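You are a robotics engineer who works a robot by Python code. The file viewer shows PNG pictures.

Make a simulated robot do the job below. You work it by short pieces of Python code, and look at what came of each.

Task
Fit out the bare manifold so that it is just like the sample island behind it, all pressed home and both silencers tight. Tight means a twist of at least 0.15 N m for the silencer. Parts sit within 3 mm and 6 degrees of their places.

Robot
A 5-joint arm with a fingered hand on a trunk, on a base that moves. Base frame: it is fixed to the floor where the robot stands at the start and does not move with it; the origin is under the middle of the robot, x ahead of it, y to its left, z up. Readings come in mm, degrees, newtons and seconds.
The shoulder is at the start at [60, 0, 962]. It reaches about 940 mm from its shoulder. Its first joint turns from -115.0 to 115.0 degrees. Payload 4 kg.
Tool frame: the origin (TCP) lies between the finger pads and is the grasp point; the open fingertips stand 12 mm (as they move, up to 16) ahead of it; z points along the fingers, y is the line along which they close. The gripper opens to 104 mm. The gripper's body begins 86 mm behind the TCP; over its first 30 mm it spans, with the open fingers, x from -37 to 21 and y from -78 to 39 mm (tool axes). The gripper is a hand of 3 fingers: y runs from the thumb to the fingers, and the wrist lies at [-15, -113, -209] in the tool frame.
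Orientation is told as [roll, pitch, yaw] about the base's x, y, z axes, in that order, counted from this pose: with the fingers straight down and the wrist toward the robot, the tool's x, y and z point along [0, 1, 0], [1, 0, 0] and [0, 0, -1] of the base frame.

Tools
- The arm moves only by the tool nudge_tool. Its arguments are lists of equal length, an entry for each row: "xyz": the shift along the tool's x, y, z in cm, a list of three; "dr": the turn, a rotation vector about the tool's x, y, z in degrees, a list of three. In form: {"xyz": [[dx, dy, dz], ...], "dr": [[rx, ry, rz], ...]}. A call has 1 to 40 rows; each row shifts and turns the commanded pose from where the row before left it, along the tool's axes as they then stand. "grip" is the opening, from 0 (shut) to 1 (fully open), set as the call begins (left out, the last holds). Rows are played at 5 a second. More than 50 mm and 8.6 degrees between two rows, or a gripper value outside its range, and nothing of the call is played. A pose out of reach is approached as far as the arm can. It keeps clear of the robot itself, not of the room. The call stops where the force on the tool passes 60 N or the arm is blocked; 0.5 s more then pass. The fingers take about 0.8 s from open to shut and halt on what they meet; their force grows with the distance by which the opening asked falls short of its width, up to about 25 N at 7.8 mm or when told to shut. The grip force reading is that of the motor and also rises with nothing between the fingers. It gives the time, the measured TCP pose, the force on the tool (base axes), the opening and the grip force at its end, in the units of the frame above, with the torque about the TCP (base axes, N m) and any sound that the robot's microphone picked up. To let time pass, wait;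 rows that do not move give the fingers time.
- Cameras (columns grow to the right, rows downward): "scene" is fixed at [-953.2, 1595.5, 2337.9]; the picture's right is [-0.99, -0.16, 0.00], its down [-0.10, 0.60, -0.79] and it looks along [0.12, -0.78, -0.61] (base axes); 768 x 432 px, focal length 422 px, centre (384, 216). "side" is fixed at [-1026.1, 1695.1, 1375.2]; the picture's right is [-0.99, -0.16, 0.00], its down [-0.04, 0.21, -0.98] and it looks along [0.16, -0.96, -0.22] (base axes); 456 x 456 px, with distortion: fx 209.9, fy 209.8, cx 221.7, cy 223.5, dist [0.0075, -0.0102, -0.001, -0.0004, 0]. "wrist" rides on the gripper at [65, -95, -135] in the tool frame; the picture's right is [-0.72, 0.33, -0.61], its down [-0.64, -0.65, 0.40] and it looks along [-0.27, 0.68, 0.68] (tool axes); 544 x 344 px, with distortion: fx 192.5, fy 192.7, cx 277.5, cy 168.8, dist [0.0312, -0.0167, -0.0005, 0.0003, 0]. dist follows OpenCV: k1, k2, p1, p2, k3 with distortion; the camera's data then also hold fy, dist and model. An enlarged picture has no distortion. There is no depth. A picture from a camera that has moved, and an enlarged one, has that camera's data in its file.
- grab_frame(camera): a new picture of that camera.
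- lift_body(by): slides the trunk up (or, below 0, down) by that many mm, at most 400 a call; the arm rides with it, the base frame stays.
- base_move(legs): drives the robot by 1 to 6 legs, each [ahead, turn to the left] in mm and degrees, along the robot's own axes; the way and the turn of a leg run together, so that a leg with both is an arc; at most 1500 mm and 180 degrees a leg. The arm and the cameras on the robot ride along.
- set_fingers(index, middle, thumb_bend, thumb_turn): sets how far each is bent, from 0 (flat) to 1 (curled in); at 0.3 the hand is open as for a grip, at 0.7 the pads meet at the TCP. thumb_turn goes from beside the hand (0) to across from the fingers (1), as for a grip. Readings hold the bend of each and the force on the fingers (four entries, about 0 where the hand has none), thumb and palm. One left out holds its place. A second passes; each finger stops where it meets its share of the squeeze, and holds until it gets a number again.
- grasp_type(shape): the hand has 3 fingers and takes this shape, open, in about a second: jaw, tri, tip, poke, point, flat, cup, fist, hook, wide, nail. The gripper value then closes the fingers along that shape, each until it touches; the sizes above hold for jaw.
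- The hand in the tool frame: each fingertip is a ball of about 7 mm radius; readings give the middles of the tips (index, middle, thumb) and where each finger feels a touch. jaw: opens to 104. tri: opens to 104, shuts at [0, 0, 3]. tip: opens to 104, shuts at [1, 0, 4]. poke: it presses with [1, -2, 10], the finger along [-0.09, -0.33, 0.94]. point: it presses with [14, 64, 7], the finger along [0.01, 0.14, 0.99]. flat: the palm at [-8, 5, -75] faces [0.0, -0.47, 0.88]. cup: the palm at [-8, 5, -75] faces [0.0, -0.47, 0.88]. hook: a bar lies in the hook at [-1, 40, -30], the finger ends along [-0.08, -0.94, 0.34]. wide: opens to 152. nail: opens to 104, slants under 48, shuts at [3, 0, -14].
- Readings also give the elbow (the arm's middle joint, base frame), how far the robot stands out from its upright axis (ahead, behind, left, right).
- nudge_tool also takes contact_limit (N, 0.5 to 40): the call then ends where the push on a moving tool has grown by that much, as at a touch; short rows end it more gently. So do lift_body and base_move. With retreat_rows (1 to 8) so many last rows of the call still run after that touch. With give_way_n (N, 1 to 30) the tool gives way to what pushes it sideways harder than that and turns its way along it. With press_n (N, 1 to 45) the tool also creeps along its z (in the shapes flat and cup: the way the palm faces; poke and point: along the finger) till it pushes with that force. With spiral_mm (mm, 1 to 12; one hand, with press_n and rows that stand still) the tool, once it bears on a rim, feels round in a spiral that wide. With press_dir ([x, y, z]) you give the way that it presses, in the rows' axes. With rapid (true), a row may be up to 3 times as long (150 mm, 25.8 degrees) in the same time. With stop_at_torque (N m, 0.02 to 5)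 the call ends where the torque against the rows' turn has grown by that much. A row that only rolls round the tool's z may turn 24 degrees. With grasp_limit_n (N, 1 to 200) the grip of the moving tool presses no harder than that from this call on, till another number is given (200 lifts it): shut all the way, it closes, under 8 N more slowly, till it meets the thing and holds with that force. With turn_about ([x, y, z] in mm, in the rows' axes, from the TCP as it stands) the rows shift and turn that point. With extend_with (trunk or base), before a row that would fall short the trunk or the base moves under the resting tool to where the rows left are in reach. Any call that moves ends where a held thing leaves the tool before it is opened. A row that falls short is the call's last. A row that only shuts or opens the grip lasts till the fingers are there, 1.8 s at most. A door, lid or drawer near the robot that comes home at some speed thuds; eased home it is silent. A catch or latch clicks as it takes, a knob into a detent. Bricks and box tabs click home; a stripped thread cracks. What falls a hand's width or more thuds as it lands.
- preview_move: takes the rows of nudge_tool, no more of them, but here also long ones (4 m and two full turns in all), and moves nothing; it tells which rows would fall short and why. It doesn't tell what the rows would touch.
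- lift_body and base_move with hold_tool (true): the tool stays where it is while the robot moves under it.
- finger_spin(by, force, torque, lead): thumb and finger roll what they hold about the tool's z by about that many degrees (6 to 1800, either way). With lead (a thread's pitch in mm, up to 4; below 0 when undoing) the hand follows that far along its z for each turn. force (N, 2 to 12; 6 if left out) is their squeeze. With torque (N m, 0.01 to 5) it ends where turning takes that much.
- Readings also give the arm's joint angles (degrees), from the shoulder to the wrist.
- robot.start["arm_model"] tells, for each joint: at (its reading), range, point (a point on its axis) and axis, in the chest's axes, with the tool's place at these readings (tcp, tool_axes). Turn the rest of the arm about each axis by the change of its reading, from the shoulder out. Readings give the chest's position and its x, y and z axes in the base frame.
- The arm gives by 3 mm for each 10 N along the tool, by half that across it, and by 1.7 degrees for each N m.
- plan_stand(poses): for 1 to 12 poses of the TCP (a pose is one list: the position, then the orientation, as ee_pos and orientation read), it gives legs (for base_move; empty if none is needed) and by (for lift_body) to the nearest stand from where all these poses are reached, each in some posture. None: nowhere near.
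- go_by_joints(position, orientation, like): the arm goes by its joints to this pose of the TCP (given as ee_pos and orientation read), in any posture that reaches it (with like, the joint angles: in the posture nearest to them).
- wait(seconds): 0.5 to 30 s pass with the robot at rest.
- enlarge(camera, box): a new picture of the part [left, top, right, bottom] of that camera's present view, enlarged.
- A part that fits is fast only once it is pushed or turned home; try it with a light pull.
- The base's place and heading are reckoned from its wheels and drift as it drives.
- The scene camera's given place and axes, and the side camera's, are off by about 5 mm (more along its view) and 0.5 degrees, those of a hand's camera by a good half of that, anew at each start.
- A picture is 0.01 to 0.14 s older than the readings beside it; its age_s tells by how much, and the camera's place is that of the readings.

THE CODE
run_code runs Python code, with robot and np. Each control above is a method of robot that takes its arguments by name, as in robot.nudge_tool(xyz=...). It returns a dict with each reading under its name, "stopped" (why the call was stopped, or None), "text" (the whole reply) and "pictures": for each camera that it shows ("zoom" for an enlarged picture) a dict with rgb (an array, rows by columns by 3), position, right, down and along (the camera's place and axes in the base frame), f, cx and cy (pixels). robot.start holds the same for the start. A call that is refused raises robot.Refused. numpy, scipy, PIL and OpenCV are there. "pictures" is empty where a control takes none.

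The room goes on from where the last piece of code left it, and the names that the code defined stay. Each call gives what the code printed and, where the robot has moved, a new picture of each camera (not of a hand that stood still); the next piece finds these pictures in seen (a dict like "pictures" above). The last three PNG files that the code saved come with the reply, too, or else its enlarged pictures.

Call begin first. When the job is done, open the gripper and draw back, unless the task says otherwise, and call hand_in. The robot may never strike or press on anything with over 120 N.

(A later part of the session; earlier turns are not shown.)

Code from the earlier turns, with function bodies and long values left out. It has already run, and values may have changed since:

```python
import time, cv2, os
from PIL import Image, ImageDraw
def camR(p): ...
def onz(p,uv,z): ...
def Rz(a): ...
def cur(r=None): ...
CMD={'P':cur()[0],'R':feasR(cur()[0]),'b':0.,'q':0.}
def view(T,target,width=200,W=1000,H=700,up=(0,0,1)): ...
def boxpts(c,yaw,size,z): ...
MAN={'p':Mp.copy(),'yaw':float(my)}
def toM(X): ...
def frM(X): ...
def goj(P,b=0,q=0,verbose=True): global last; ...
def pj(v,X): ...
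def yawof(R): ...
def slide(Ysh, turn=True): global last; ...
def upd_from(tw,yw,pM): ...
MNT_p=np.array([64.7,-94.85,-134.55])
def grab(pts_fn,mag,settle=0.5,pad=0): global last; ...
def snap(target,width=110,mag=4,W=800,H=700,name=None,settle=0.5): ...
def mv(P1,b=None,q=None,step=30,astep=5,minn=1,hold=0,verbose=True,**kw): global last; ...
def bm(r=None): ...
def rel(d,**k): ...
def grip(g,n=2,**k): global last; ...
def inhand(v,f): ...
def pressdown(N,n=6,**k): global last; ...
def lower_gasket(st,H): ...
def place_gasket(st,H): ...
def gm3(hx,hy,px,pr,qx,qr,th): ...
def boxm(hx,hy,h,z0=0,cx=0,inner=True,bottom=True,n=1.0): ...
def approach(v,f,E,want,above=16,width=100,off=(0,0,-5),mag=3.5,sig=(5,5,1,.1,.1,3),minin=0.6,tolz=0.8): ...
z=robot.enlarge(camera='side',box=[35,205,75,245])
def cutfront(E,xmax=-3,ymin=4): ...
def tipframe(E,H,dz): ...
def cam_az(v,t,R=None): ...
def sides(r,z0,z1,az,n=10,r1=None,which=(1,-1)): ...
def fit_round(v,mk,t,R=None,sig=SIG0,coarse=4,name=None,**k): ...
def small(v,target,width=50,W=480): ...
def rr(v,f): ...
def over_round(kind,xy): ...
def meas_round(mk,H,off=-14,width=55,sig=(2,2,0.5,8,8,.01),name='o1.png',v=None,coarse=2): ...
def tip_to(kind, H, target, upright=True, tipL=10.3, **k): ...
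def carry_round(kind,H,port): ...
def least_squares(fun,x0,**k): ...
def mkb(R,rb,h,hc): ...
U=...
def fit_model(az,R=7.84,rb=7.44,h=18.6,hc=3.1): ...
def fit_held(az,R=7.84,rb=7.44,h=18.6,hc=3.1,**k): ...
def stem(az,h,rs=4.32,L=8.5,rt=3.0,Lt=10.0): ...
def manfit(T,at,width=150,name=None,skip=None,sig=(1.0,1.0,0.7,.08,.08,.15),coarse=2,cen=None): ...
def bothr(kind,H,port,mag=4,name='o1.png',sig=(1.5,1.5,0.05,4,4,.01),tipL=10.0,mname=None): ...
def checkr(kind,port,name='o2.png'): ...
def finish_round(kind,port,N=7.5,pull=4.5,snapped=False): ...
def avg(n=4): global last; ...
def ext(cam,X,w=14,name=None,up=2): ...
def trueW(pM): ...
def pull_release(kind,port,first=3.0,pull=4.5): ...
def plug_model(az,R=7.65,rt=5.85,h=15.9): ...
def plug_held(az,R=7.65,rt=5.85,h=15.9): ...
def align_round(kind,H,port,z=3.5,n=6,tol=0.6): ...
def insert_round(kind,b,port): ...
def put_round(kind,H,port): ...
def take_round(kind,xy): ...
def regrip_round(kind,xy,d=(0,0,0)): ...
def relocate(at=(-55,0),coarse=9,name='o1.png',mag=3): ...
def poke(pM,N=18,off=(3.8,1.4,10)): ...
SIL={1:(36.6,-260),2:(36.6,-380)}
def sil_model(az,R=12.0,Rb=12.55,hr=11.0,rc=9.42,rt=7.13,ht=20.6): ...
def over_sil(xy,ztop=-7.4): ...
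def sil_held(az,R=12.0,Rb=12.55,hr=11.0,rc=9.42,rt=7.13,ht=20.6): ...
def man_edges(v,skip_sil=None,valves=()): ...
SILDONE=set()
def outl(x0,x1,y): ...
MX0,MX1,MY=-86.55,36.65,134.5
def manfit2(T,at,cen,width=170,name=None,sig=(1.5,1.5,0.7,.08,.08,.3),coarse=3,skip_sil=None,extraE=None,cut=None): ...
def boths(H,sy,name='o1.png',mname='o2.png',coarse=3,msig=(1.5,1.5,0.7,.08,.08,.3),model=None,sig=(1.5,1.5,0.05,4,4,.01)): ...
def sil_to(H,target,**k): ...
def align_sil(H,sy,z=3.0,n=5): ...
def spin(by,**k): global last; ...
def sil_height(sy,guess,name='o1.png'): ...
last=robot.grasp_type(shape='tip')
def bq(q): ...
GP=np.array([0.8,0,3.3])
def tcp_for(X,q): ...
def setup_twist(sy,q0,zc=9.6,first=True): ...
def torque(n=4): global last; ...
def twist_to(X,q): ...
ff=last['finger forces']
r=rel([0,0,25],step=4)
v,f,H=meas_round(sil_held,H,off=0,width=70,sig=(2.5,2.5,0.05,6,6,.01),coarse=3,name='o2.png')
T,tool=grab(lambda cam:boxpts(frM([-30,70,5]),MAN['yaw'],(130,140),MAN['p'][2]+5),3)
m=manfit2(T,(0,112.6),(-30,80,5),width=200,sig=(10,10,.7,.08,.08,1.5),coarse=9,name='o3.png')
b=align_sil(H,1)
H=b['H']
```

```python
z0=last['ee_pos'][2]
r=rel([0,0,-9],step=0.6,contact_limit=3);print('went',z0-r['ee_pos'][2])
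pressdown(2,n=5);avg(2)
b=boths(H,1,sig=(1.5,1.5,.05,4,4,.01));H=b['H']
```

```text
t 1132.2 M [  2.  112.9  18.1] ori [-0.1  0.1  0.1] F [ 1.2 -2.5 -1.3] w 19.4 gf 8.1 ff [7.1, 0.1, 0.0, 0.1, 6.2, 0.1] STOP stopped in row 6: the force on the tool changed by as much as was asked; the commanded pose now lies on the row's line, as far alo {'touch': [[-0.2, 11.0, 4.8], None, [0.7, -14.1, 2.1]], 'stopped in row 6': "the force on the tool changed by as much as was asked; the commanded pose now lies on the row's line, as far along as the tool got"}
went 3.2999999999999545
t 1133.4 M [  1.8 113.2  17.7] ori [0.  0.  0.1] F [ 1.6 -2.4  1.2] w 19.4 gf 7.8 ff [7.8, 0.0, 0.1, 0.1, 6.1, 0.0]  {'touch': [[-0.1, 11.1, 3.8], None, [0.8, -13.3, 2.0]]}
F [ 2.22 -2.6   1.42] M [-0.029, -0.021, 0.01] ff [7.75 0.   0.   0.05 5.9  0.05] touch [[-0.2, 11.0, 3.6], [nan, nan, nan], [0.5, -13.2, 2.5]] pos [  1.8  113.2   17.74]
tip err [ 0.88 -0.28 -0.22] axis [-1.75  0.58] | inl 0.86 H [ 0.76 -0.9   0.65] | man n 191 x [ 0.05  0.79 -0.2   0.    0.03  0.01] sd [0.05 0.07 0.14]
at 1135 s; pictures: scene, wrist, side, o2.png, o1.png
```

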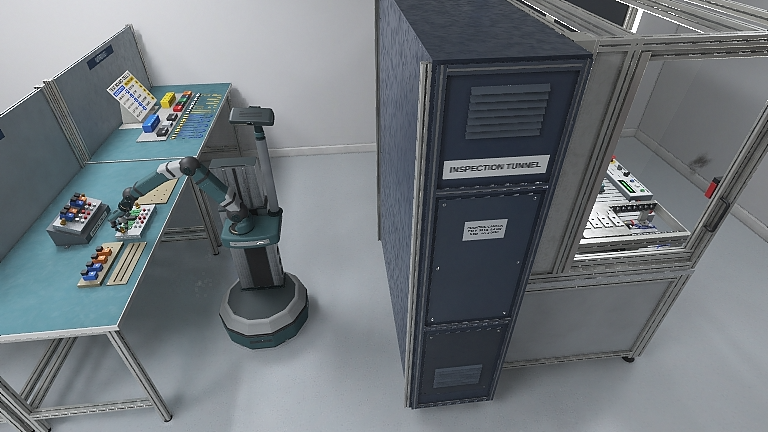

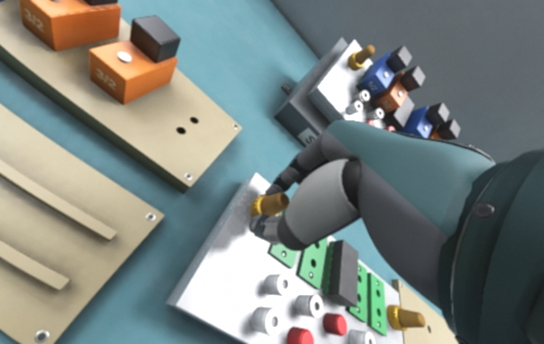

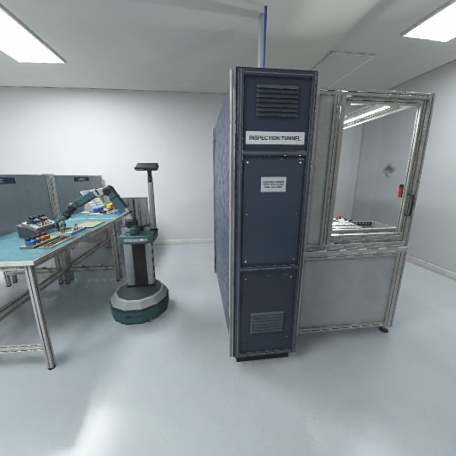

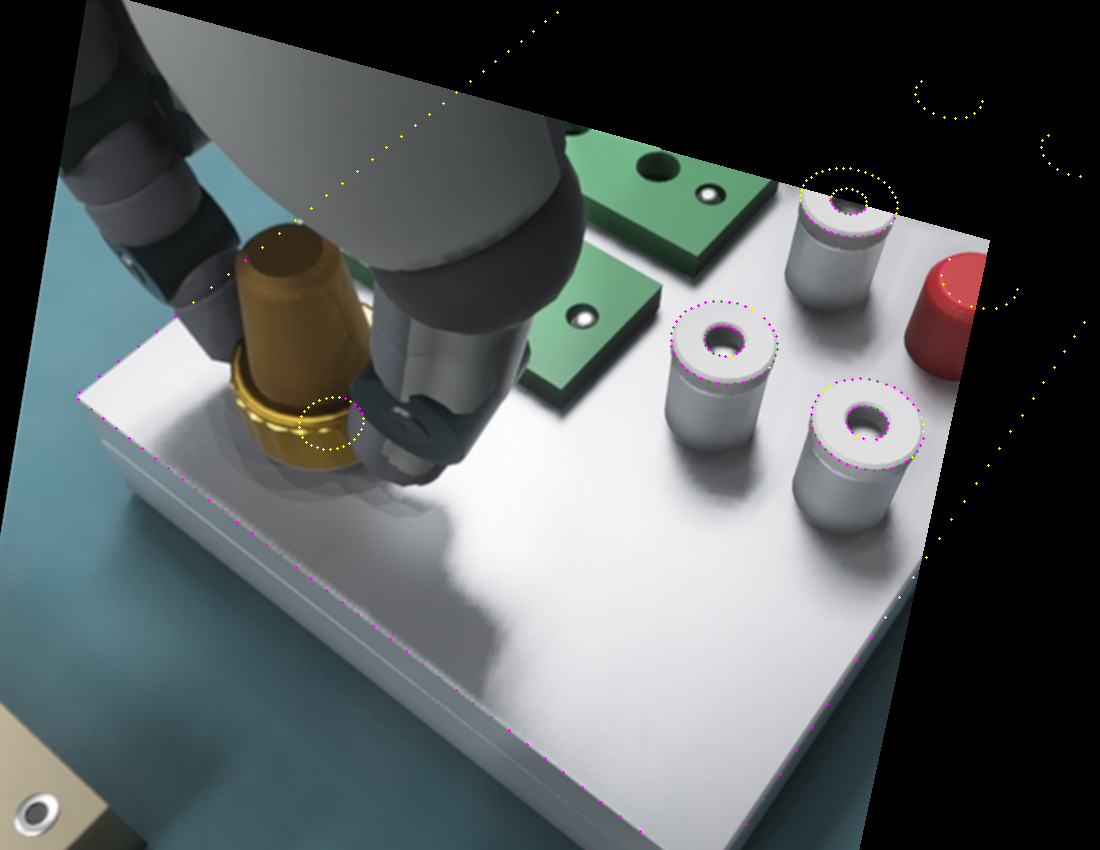

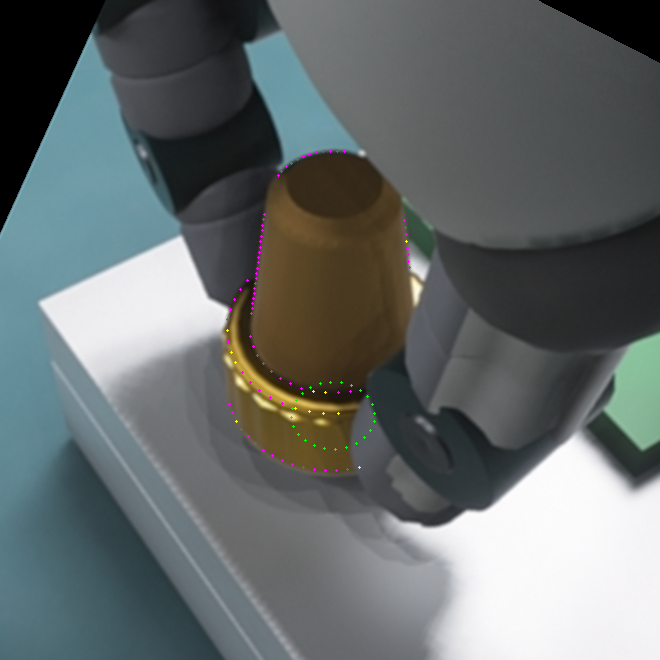

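```python
rel([0.2,-0.9,0],hold=2);avg(2)
r=spin(360,lead=1.5,force=6,torque=0.1)
g1=sil_height(1,4)
if not r['stopped'] and g1<5:
    r=spin(360,lead=0.8,force=6,torque=0.1)
    g2=sil_height(1,2.3)
```

```text
t 1135.6 M [  2.5 112.4  17.7] ori [0.  0.1 0.1] F [ 0.7 -1.3  2.6] w 19.4 gf 7.5 ff [7.4, 0.0, 0.1, 0.0, 6.7, 0.0]  {'touch': [[0.1, 10.8, 3.6], None, [0.7, -14.7, 1.2]]}
F [ 0.93 -1.18  2.26] M [-0.013, -0.022, 0.03] ff [7.55 0.05 0.   0.   6.65 0.05] touch [[0.2, 11.1, 3.8], [nan, nan, nan], [1.0, -14.2, 1.5]] pos [  2.48 112.43  17.74]
t 1157.1 M [  2.6 111.3  15.8] ori [0.  0.2 0.1] F [0.5 0.2 0.2] w 25.7 gf 0.2 ff [0.0, 0.1, 0.0, 0.0, 0.1, 0.0]  {'fingers rolled': 363.0, 'strokes': 10}
    strokes: 10
gap 4.17 xy [ 0.04 -0.02] inl 0.65 in tool [ 1.05 -1.03  0.05] man n 174
t 1180.2 M [  0.7 111.8  13.8] ori [0.  0.2 0.1] F [ 0.5 -0.4  0.3] w 23.1 gf 0.0 ff [0.0, 0.0, 0.0, 0.0, 0.0, 0.0]  {'fingers rolled': 357.0, 'strokes': 10}
    strokes: 10
gap 1.97 xy [ 0.05 -0.07] inl 0.70 in tool [ 1.19 -0.99  1.26] man n 174
at 1181 s; pictures: scene, wrist, side, o1.png
```

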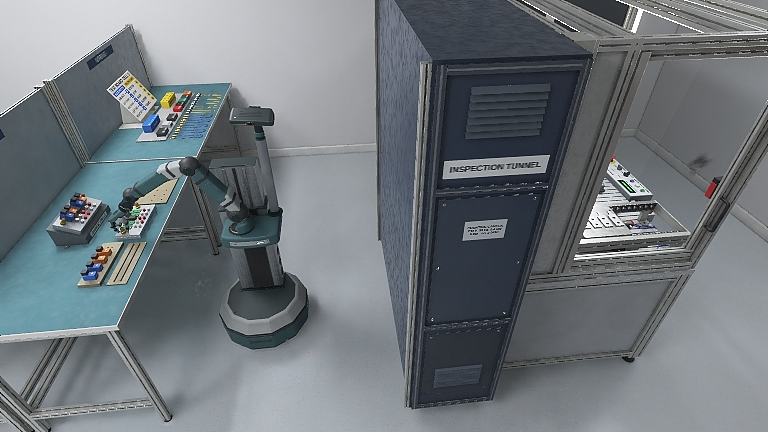

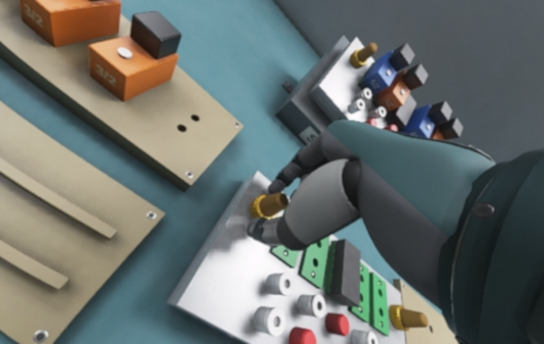

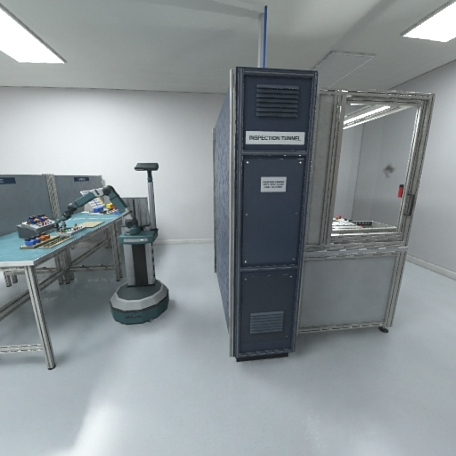

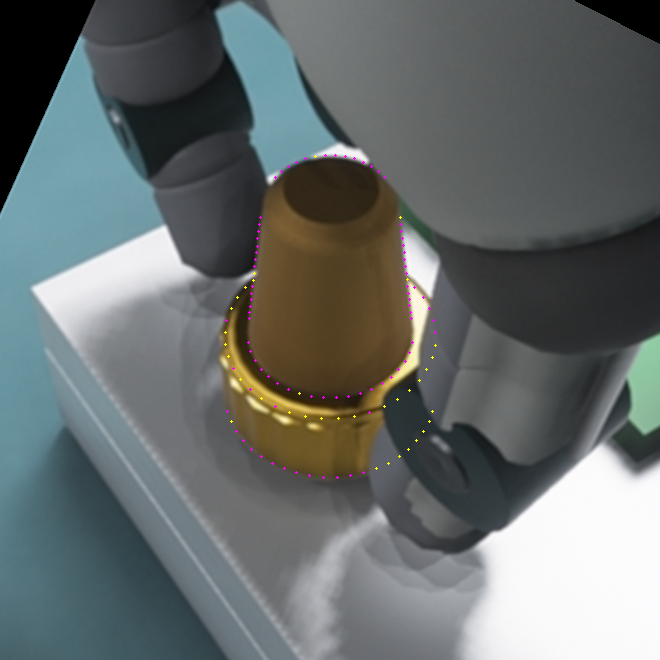

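```python
import inspect
print(cur(), CMD, MAN, GP)
```

```text
(array([662.7, 149.7, 904.9]), array([[-0.34,  0.94, -0.  ],
       [ 0.94,  0.34, -0.  ],
       [ 0.  , -0.  , -1.  ]])) {'P': array([664.02, 151.92, 908.8 ]), 'R': array([[-0.34,  0.94,  0.  ],
       [ 0.94,  0.34,  0.  ],
       [ 0.  ,  0.  , -1.  ]]), 'b': 0, 'q': 0} {'p': array([699.96,  44.32, 891.06]), 'yaw': 19.85830776056322} [0.8 0.  3.3]
at 1181 s; pictures: none, as the robot has not moved
```

```python
spin(330,lead=0.5,force=7,torque=0.1)
CMD.update(P=cur()[0])
sil_height(1,0.8)
```

```text
t 1230.8 M [  1.2 115.7  14.4] ori [-1.5  0.3  2.5] F [ 0.8  0.  -0.3] w 42.2 gf 0.0 ff [0.0, 0.0, 0.0, 0.0, 0.0, 0.1] STOP it turns too hard, or the strokes slip, at about 0.03 N m {'fingers rolled': 314.0, 'strokes': 9}
    it turns too hard, or the strokes slip, at about 0.03 N m
gap 0.64 xy [ 0.05 -0.04] inl 0.63 in tool [-2.33 -1.26  2.16] man n 182
at 1231 s; pictures: scene, wrist, side, o1.png
```

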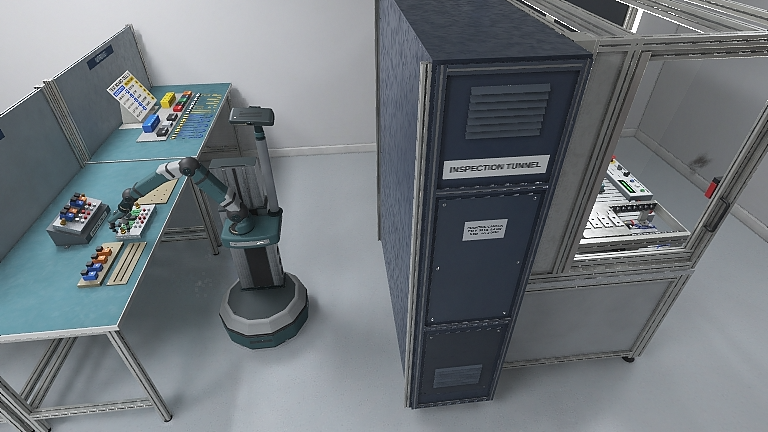

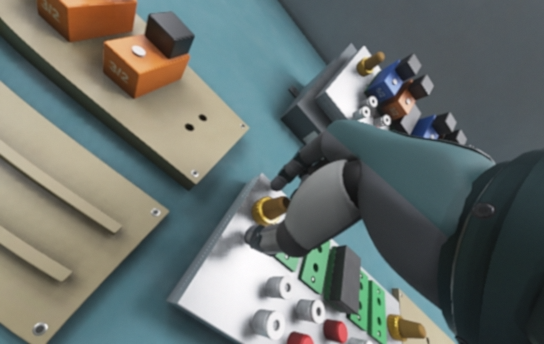

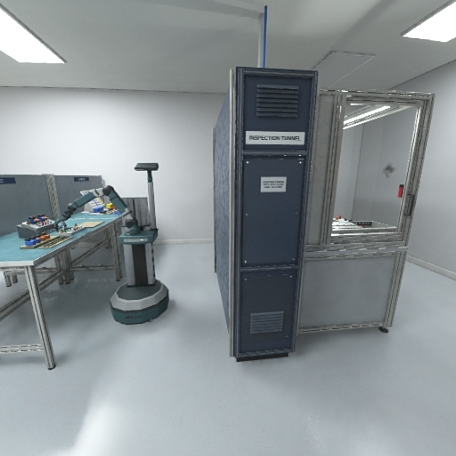

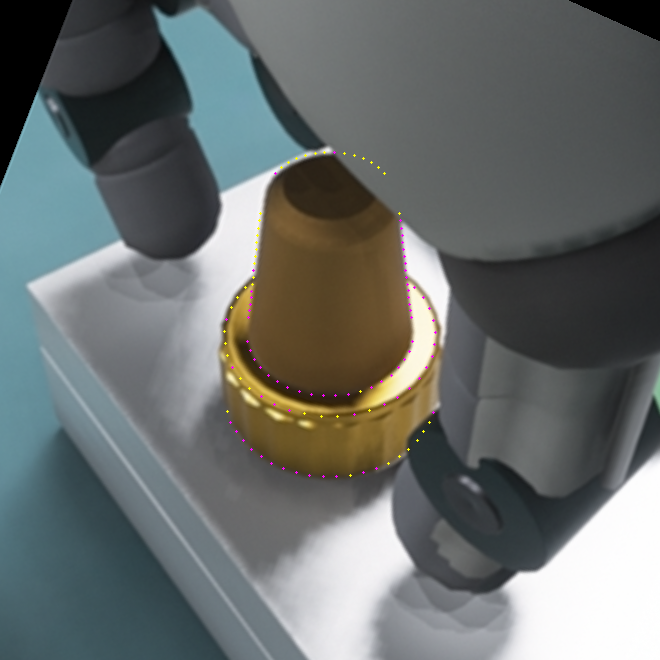

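```python
grip(0.36,grasp_limit_n=200)
last=robot.nudge_tool(xyz=[[0,0,-1.0]]*4,dr=[[0,0,0]]*4);bm()
last=robot.grasp_type(shape='tip');grip(0.36,n=1)
XG=setup_twist(1,-18)
rel([0,0,-1],hold=1); XG=CMD['P']+CMD['R']@GP
print(toM(XG))
```

```text
t 1232.2 M [  1.3 115.8  14.3] ori [-1.5  0.3  2.5] F [-0.2 -0.4  0.4] w 32.9 gf 0.0 ff [0.0, 0.1, 0.0, 0.0, 0.0, 0.0]  
t 1233.5 M [  1.2 115.   55.1] ori [-1.4  0.3  2.5] F [ 0.6  0.4 -0.2] w 35.2 gf 0.1 ff [0.1, 0.0, 0.1, 0.1, 0.0, 0.1]  
t 1236.2 M [  1.1 115.   55. ] ori [-1.4  0.3  2.5] F [-0.1 -0.1 -0.1] w 38.4 gf 0.0 ff [0.1, 0.0, 0.0, 0.0, 0.0, 0.0]  
0.82 d [ -0.05   1.09 -29.57]
0.55 d [ -0.91  -0.52 -11.55]
0.64 d [ 1.06 -0.32 -0.78]
t 1242.8 M [ -0.5 112.3  13.9] ori [-11.2  -0.1  15.5] F [ 0.4  0.2 -0.2] w 38.2 gf 0.2 ff [0.0, 0.1, 0.0, 0.1, 0.1, 0.1]  
t 1243.3 M [ -0.4 112.9  13.1] ori [-11.2  -0.1  15.5] F [-0.5 -0.7  0.5] w 38.2 gf 0.1 ff [0.1, 0.1, 0.0, 0.1, 0.1, 0.0]  
[  0.1  112.85   8.7 ]
at 1243 s; pictures: scene, wrist, side, o1.png
```

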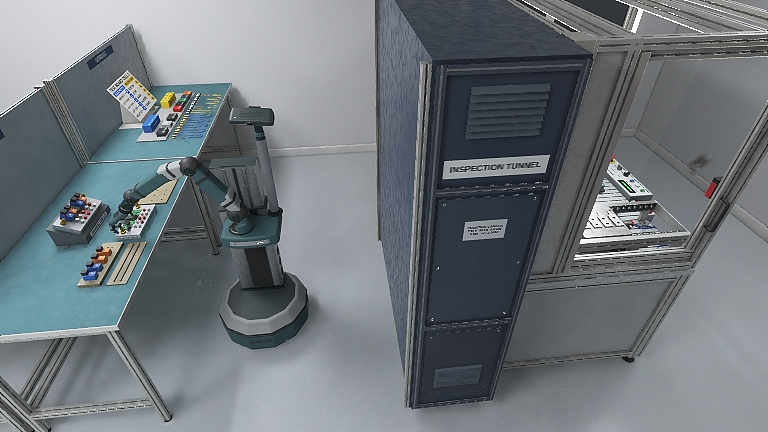

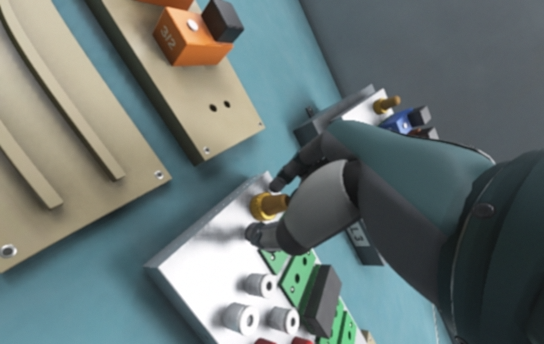

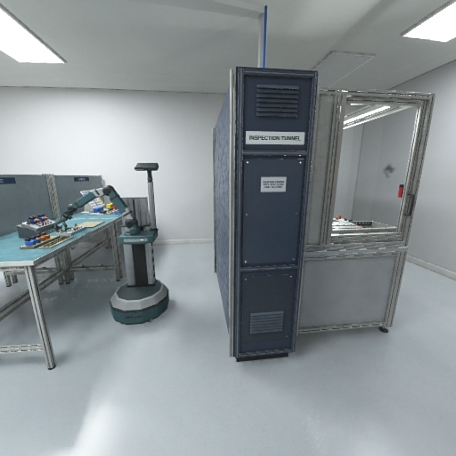

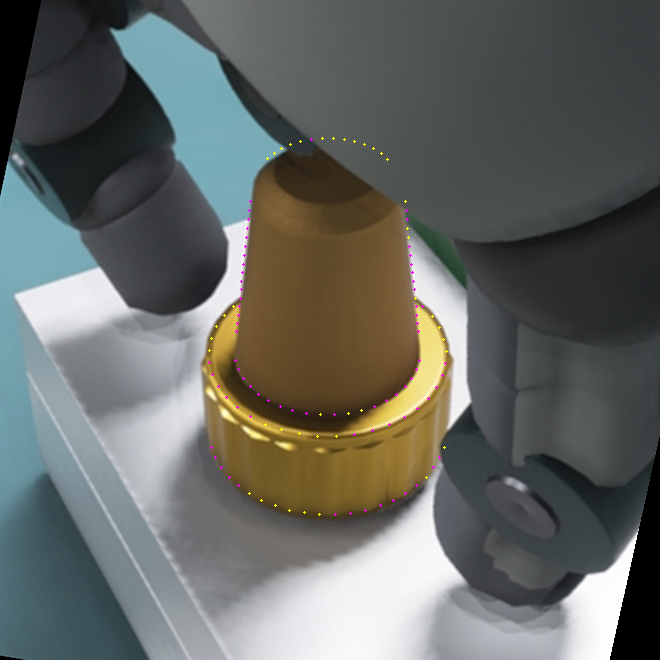

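```python
grip(0.0,n=8,grasp_limit_n=200)
Mz,F=torque()
for q in (-14,-10,-6,-2,2,6,10,14,18):
    twist_to(XG,q);Mz,F=torque()
    if Mz>0.21 or np.abs(F).max()>15: break
```

```text
t 1246.1 M [ -0.  112.6  13.1] ori [-11.1  -0.1  15.3] F [ 1.  -0.1  0. ] w 17.8 gf 24.9 ff [23.4, 0.0, 0.1, 0.0, 21.9, 0.0]  {'touch': [[1.4, 12.0, 4.3], None, [-0.8, -12.4, 3.2]]}
q -18.0 yaw 15.5 Mz -0.040 Mxy [-0.01 -0.03] F [ 1.6 -0.8  0.2] ff 23.3 22.1 tips [0.7, 16.3, 4.9] [-0.3, -16.3, 3.3] touch [[0.7, 11.9, 4.4], None, [-0.3, -12.5, 2.7]]
q -14.0 yaw 12.3 Mz 0.078 Mxy [-0.01 -0.08] F [ 2.4 -3.7  0.6] ff 24.9 23.5 tips [-0.1, 16.3, 4.4] [-1.6, -16.6, 1.6] touch [[-0.5, 12.7, 4.3], None, [0.9, -12.6, 1.9]]
q -10.0 yaw 8.8 Mz 0.155 Mxy [-0.03 -0.06] F [ 0.4 -4.6  1. ] ff 23.6 24.6 tips [1.1, 15.2, 3.8] [-1.1, -17.1, 3.3] touch [[-0.1, 12.2, 4.4], None, [0.4, -11.1, 2.7]]
q -6.0 yaw 5.8 Mz 0.260 Mxy [-0.02 -0.06] F [ 0.6 -7.1  0.5] ff 23.6 24.8 tips [1.1, 15.2, 3.8] [-0.6, -16.7, 2.6] touch [[0.3, 11.8, 4.9], None, [0.1, -11.7, 2.2]]
at 1257 s; pictures: scene, wrist, side
```

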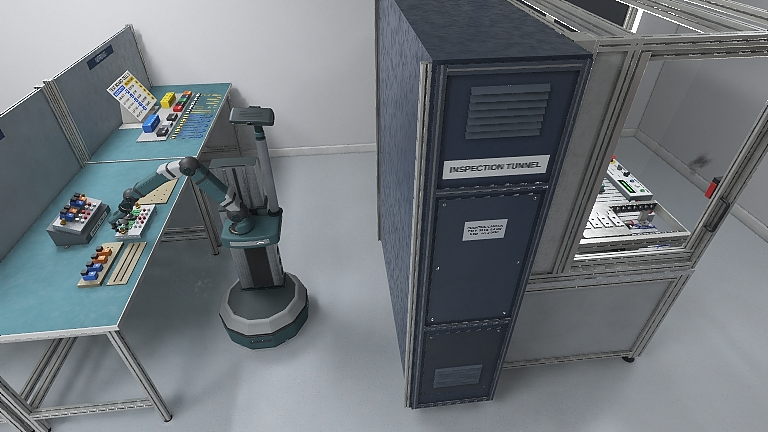

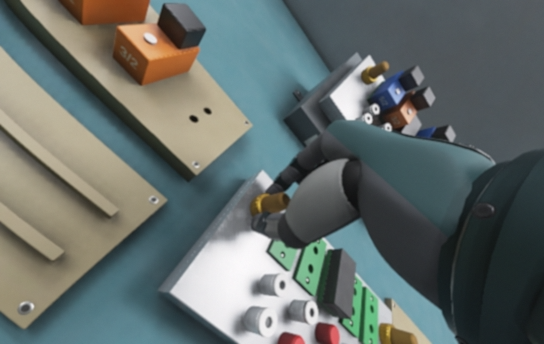

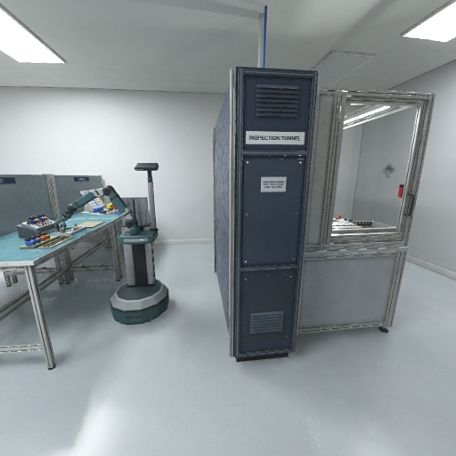

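```python
Mz,F=torque(6)
grip(0.36,n=4)
Mz,F=torque(4)
rel([0,0,45],step=10)
SILDONE.add(1)
goj(frM([-20,112,110]),0,0,verbose=False);bm()
```

```text
q -6.0 yaw 5.6 Mz 0.153 Mxy [-0.07 -0.01] F [ 2.2 -5.5  0.3] ff 9.5 13.0 tips [3.0, -0.4, 0.4] [13.6, 11.0, -8.2] touch [[4.1, -0.5, -1.7], None, [2.7, -11.7, -19.8]]
t 1264.2 M [  1.  112.8  14. ] ori [-4.  -0.1  5.5] F [5.3 7.  1.3] w 38.4 gf 0.0 ff [0.0, 0.0, 0.0, 0.1, 0.0, 0.0]  
q -6.0 yaw 5.5 Mz -0.007 Mxy [0.01 0.01] F [ 0.1 -0.1  0.1] ff 0.0 0.0 tips [0.1, 26.1, 3.3] [-0.5, -27.2, 2.9] touch None
t 1267.6 M [ -1.2 111.6  57.6] ori [-3.7 -0.2  5.2] F [-0.2  1.6  0.1] w 38.4 gf 0.1 ff [0.0, 0.1, 0.0, 0.0, 0.1, 0.0]  
t 1268.5 M [-19.5 112.1 109.5] ori [ 0.  -0.1  0.2] F [ 0.2 -0.3  0.7] w 38.4 gf 0.0 ff [0.1, 0.1, 0.1, 0.1, 0.0, 0.1]  
at 1268 s; pictures: scene, wrist, side
```

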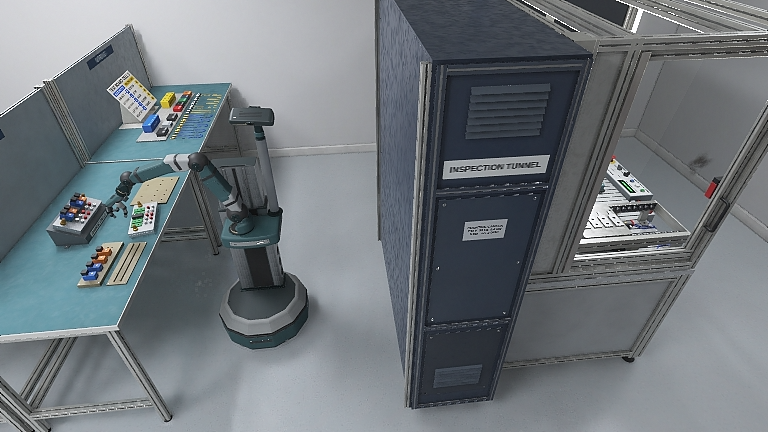

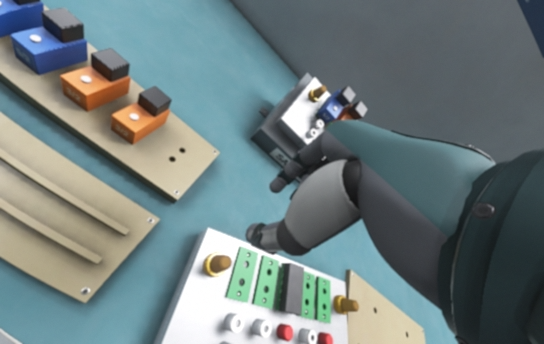

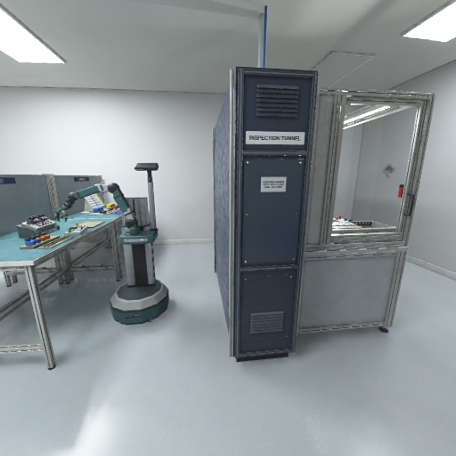

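```python
last=robot.grasp_type(shape='tip');grip(0.36,n=1)
XG=setup_twist(1,-18)
print(sil_height(1,0.8,name='o2.png'))
rel([0,0,-1],hold=1); XG=CMD['P']+CMD['R']@GP
print(toM(XG))
```

```text
t 1271.2 M [-19.8 112.1 109.6] ori [-0.1  0.   0.3] F [ 0.1  0.1 -0.1] w 34.4 gf 0.1 ff [0.0, 0.0, 0.0, 0.0, 0.0, 0.1]  
Traceback (most recent call last):
  File "code111", line 2, in <module>
    XG=setup_twist(1,-18)
  File "code98", line 16, in setup_twist
    t=frM([0,sy*112.6,11.8]);v=snap(t+[0,0,3],66,6,660,660);f=fit_round(v,sil_model,t,coarse=3.5,name='o1.png');assert f['inl']>0.5
                                                                                                                       ^^^^^^^^^^^^
AssertionError
at 1273 s; pictures: scene, wrist, side, o1.png
```

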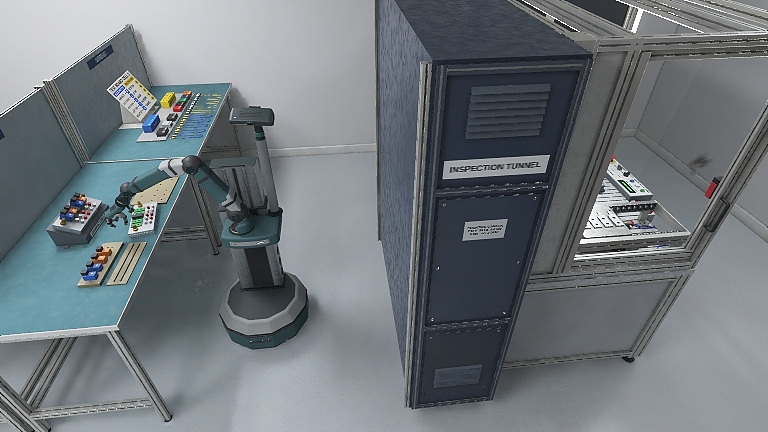

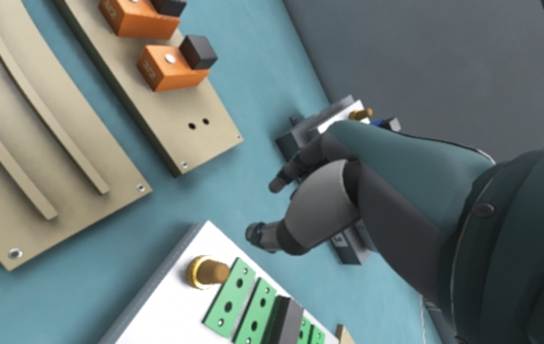

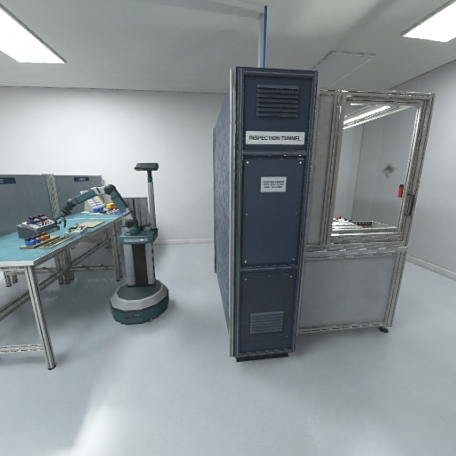

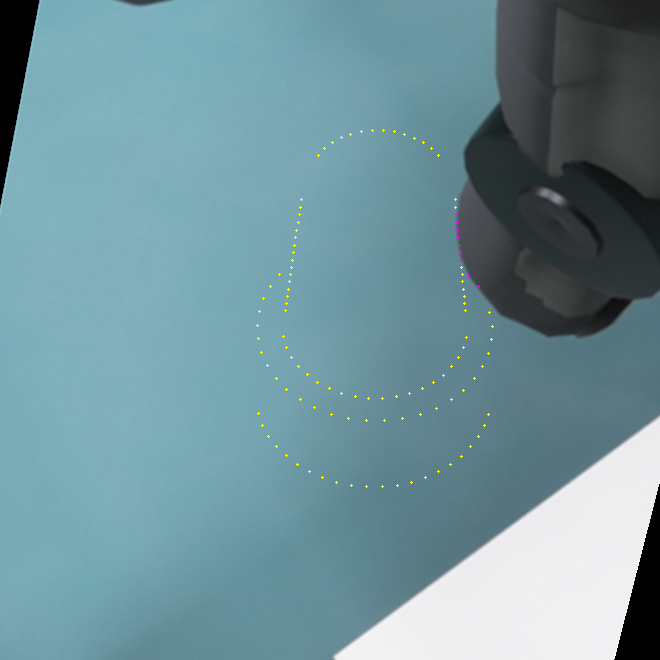

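```python
MAN_OLD=dict(p=MAN['p'].copy(),yaw=MAN['yaw'])
goj(frM([-40,60,130]),0,0,verbose=False);bm()
T,tool=grab(lambda cam:boxpts(frM([-70,20,10]),MAN['yaw'],(150,230),MAN['p'][2]+10),2)
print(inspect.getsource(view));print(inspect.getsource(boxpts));print(MX0,MX1,MY)
v=view(T,frM([-70,20,0]),420,1100,850)
im=v['rgb'].copy()
E=man_edges(v);U=pj(v,frM(E[:,:3]))
for u in U: cv2.circle(im,(int(u[0]),int(u[1])),1,(255,0,255),-1)
Image.fromarray(im).save('o1.png')
z=robot.enlarge(camera='scene',box=[40,160,200,300]);Image.fromarray(z['pictures']['zoom']['rgb']).save('o2.png')
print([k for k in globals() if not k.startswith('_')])
```

```text
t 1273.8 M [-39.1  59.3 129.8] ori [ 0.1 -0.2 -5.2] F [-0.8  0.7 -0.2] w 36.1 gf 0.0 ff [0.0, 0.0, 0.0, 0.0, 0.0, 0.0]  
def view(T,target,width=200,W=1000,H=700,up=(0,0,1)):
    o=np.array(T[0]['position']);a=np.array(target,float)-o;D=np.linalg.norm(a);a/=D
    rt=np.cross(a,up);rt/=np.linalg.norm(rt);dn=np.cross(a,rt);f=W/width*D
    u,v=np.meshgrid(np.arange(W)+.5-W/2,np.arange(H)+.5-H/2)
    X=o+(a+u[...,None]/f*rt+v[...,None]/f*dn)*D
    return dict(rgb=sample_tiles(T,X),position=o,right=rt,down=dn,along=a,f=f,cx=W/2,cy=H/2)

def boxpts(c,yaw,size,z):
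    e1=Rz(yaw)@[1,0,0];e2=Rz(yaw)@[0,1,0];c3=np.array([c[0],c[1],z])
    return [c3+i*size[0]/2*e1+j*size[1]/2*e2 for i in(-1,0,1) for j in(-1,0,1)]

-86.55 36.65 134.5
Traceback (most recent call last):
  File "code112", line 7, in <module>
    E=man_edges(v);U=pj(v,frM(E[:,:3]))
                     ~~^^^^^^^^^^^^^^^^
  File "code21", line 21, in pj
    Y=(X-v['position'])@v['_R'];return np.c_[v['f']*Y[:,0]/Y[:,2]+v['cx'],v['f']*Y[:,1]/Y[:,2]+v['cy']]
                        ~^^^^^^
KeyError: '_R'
at 1274 s; pictures: scene, wrist, side, 2030_zoom.png
```

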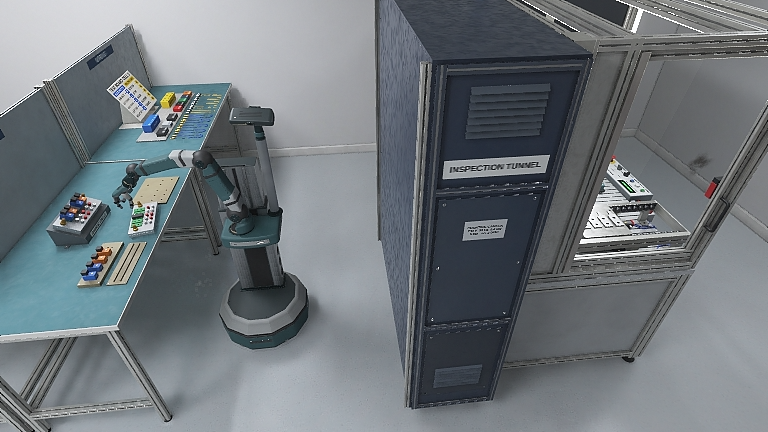

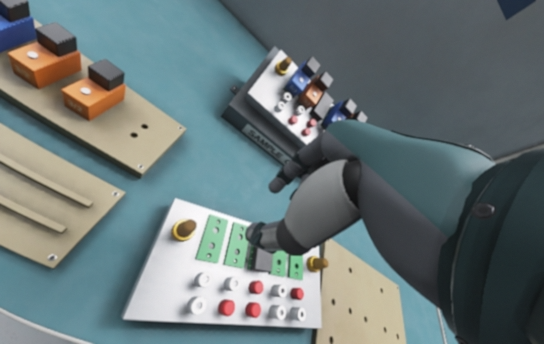

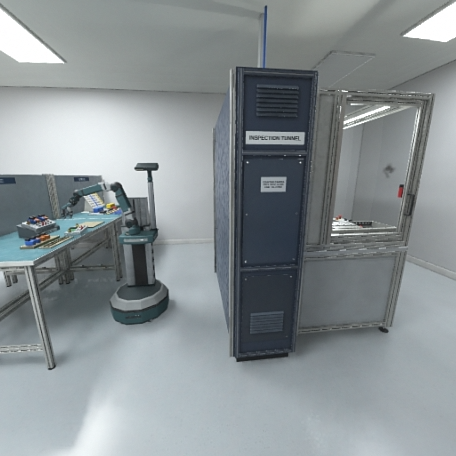

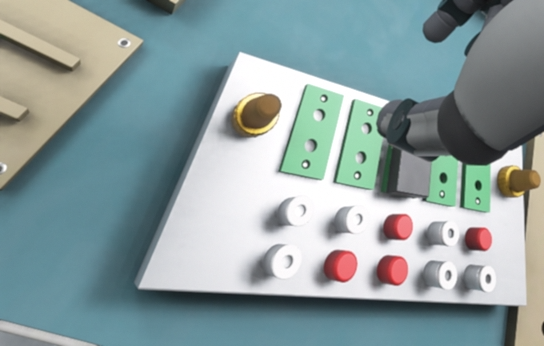

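```python
v['_R']=camR(v)
im=v['rgb'].copy()
E=man_edges(v);U=pj(v,frM(E[:,:3]))
for u in U: cv2.circle(im,(int(u[0]),int(u[1])),1,(255,0,255),-1)
Image.fromarray(im).save('o1.png')
z=robot.enlarge(camera='scene',box=[40,160,200,300]);Image.fromarray(z['pictures']['zoom']['rgb']).save('o2.png')
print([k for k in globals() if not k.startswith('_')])
```

```text
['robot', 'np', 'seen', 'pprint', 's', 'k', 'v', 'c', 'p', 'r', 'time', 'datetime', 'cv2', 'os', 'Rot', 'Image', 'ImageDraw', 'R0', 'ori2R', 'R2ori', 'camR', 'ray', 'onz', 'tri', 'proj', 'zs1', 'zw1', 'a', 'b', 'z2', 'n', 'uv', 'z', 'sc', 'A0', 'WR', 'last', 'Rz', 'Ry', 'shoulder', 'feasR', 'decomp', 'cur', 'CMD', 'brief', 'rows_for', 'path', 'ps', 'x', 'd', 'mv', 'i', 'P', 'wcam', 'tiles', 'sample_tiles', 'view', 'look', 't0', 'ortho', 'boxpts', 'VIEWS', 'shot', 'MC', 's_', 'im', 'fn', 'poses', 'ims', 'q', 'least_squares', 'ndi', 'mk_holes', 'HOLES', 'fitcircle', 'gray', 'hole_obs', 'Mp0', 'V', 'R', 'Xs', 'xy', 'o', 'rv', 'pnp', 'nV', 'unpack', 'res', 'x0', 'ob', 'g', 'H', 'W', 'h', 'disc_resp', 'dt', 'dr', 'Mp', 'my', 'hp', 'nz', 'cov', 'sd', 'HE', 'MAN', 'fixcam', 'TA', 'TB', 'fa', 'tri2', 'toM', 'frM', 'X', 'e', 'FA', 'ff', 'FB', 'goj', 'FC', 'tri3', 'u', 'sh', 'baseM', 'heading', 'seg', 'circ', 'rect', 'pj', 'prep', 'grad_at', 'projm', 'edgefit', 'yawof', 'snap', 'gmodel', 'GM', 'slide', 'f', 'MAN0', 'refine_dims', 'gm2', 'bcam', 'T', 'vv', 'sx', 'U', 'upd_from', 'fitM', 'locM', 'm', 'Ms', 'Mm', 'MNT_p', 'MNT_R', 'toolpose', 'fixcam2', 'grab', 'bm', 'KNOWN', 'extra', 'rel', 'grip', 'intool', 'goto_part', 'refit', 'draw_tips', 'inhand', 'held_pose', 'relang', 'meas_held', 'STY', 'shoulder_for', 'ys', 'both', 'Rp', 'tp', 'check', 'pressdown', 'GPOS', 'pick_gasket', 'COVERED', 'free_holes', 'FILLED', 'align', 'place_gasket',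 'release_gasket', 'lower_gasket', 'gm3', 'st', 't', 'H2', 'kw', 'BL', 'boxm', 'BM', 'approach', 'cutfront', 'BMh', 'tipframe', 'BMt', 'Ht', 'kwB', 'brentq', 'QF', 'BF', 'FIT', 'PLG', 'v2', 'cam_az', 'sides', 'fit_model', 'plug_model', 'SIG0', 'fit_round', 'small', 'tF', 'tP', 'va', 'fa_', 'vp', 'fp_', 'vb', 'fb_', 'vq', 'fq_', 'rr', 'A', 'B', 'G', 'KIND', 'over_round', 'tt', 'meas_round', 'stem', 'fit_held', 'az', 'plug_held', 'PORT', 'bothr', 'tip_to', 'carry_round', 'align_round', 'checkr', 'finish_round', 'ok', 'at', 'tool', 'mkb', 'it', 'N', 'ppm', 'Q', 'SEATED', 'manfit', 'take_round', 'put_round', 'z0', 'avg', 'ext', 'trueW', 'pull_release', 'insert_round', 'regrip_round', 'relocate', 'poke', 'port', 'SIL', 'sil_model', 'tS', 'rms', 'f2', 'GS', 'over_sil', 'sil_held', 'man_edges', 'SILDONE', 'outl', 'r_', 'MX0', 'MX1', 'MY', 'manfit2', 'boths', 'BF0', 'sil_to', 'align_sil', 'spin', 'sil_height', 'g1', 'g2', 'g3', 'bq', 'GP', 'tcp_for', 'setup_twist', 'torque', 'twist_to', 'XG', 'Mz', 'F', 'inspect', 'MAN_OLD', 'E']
at 1274 s; pictures: o1.png, o2.png
```

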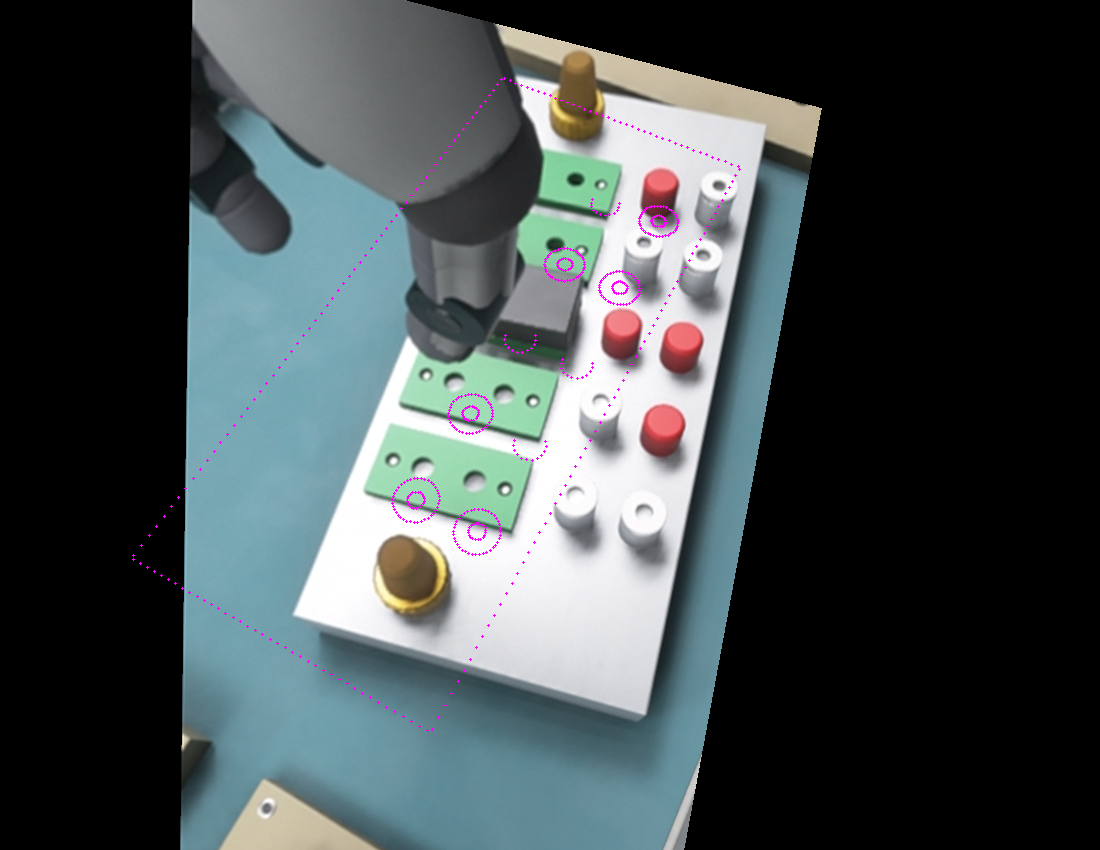

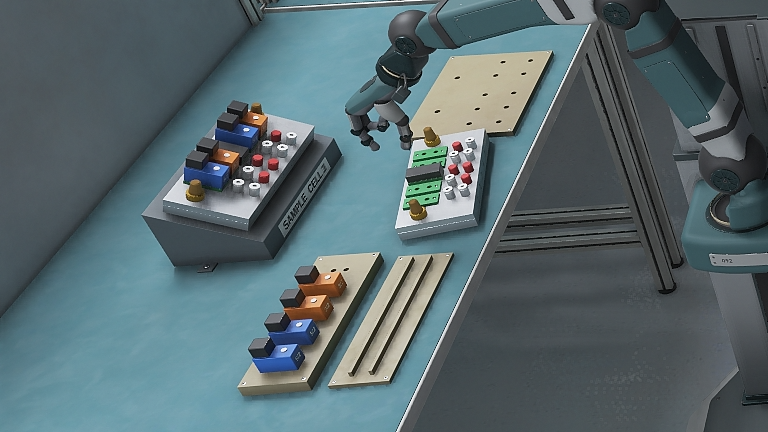

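```python
pts=np.array([toM(onz(v,np.array(u,float),MAN['p'][2])) for u in [(294,613),(646,714),(766,125)]]);print(pts)
mod=np.array([[MX1,MY],[MX0,MY],[MX0,-MY]])
def rig(A,B):
    a=A-A.mean(0);b=B-B.mean(0);th=np.arctan2((a[:,0]*b[:,1]-a[:,1]*b[:,0]).sum(),(a*b).sum());R=Rz(np.degrees(th))[:2,:2]
    return np.degrees(th),B.mean(0)-R@A.mean(0)
th,tt=rig(mod,pts[:,:2]);print(th,tt)
pn=frM([tt[0],tt[1],0]);MAN['yaw']=MAN['yaw']+th;MAN['p']=np.array([pn[0],pn[1],MAN['p'][2]])
T,tool=grab(lambda cam:boxpts(frM([-30,20,10]),MAN['yaw'],(130,250),MAN['p'][2]+10),3)
m=manfit2(T,(-25,0),(-30,20,5),width=260,name='o1.png',sig=(5,5,.7,.08,.08,2),coarse=4);print(m)
upd_from(m['t'],yawof(m['R']),(0,0,0))
def toO(P): return Rz(-MAN_OLD['yaw'])@(np.array(P)-MAN_OLD['p'])
def frO(p): return MAN_OLD['p']+Rz(MAN_OLD['yaw'])@np.array(p,float)
print('origin',toO(MAN['p']),'centre',toO(frM([-25,0,0]))-[-25,0,0],'dyaw',MAN['yaw']-MAN_OLD['yaw'])
for c in [(MX0,MY),(MX1,MY),(MX1,-MY),(MX0,-MY),(0,112.6),(0,-112.6)]: print(c,toO(frM([c[0],c[1],0])).round(1))
```

```text
[[ -25.35  123.64    0.  ]
 [-145.58   97.38    0.  ]
 [ -87.63 -164.62    0.  ]]
12.431997901102928 [-32.12 -15.19]
{'R': array([[ 0.85, -0.53,  0.  ],
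       [ 0.53,  0.85, -0.  ],
       [-0.  ,  0.  ,  1.  ]]), 't': array([674.5 ,  19.29, 891.29]), 'x': array([-0.26,  0.37,  0.25,  0.07,  0.05, -0.04]), 'n': 332, 'rms': np.float64(0.10013001334637138), 'sd': array([0.02, 0.08, 0.1 , 0.04, 0.06, 0.02])}
origin [-32.44 -14.9    0.  ] centre [-31.86 -20.26   0.  ] dyaw 12.395268257392786
(-86.55, 134.5) [-145.8   97.9    0. ]
(36.65, 134.5) [-25.5 124.3   0. ]
(36.65, -134.5) [  32.2 -138.4    0. ]
(-86.55, -134.5) [ -88.1 -164.8    0. ]
(0, 112.6) [-56.6  95.1   0. ]
(0, -112.6) [  -8.3 -124.9    0. ]
at 1275 s; pictures: scene, wrist, side, o1.png
```

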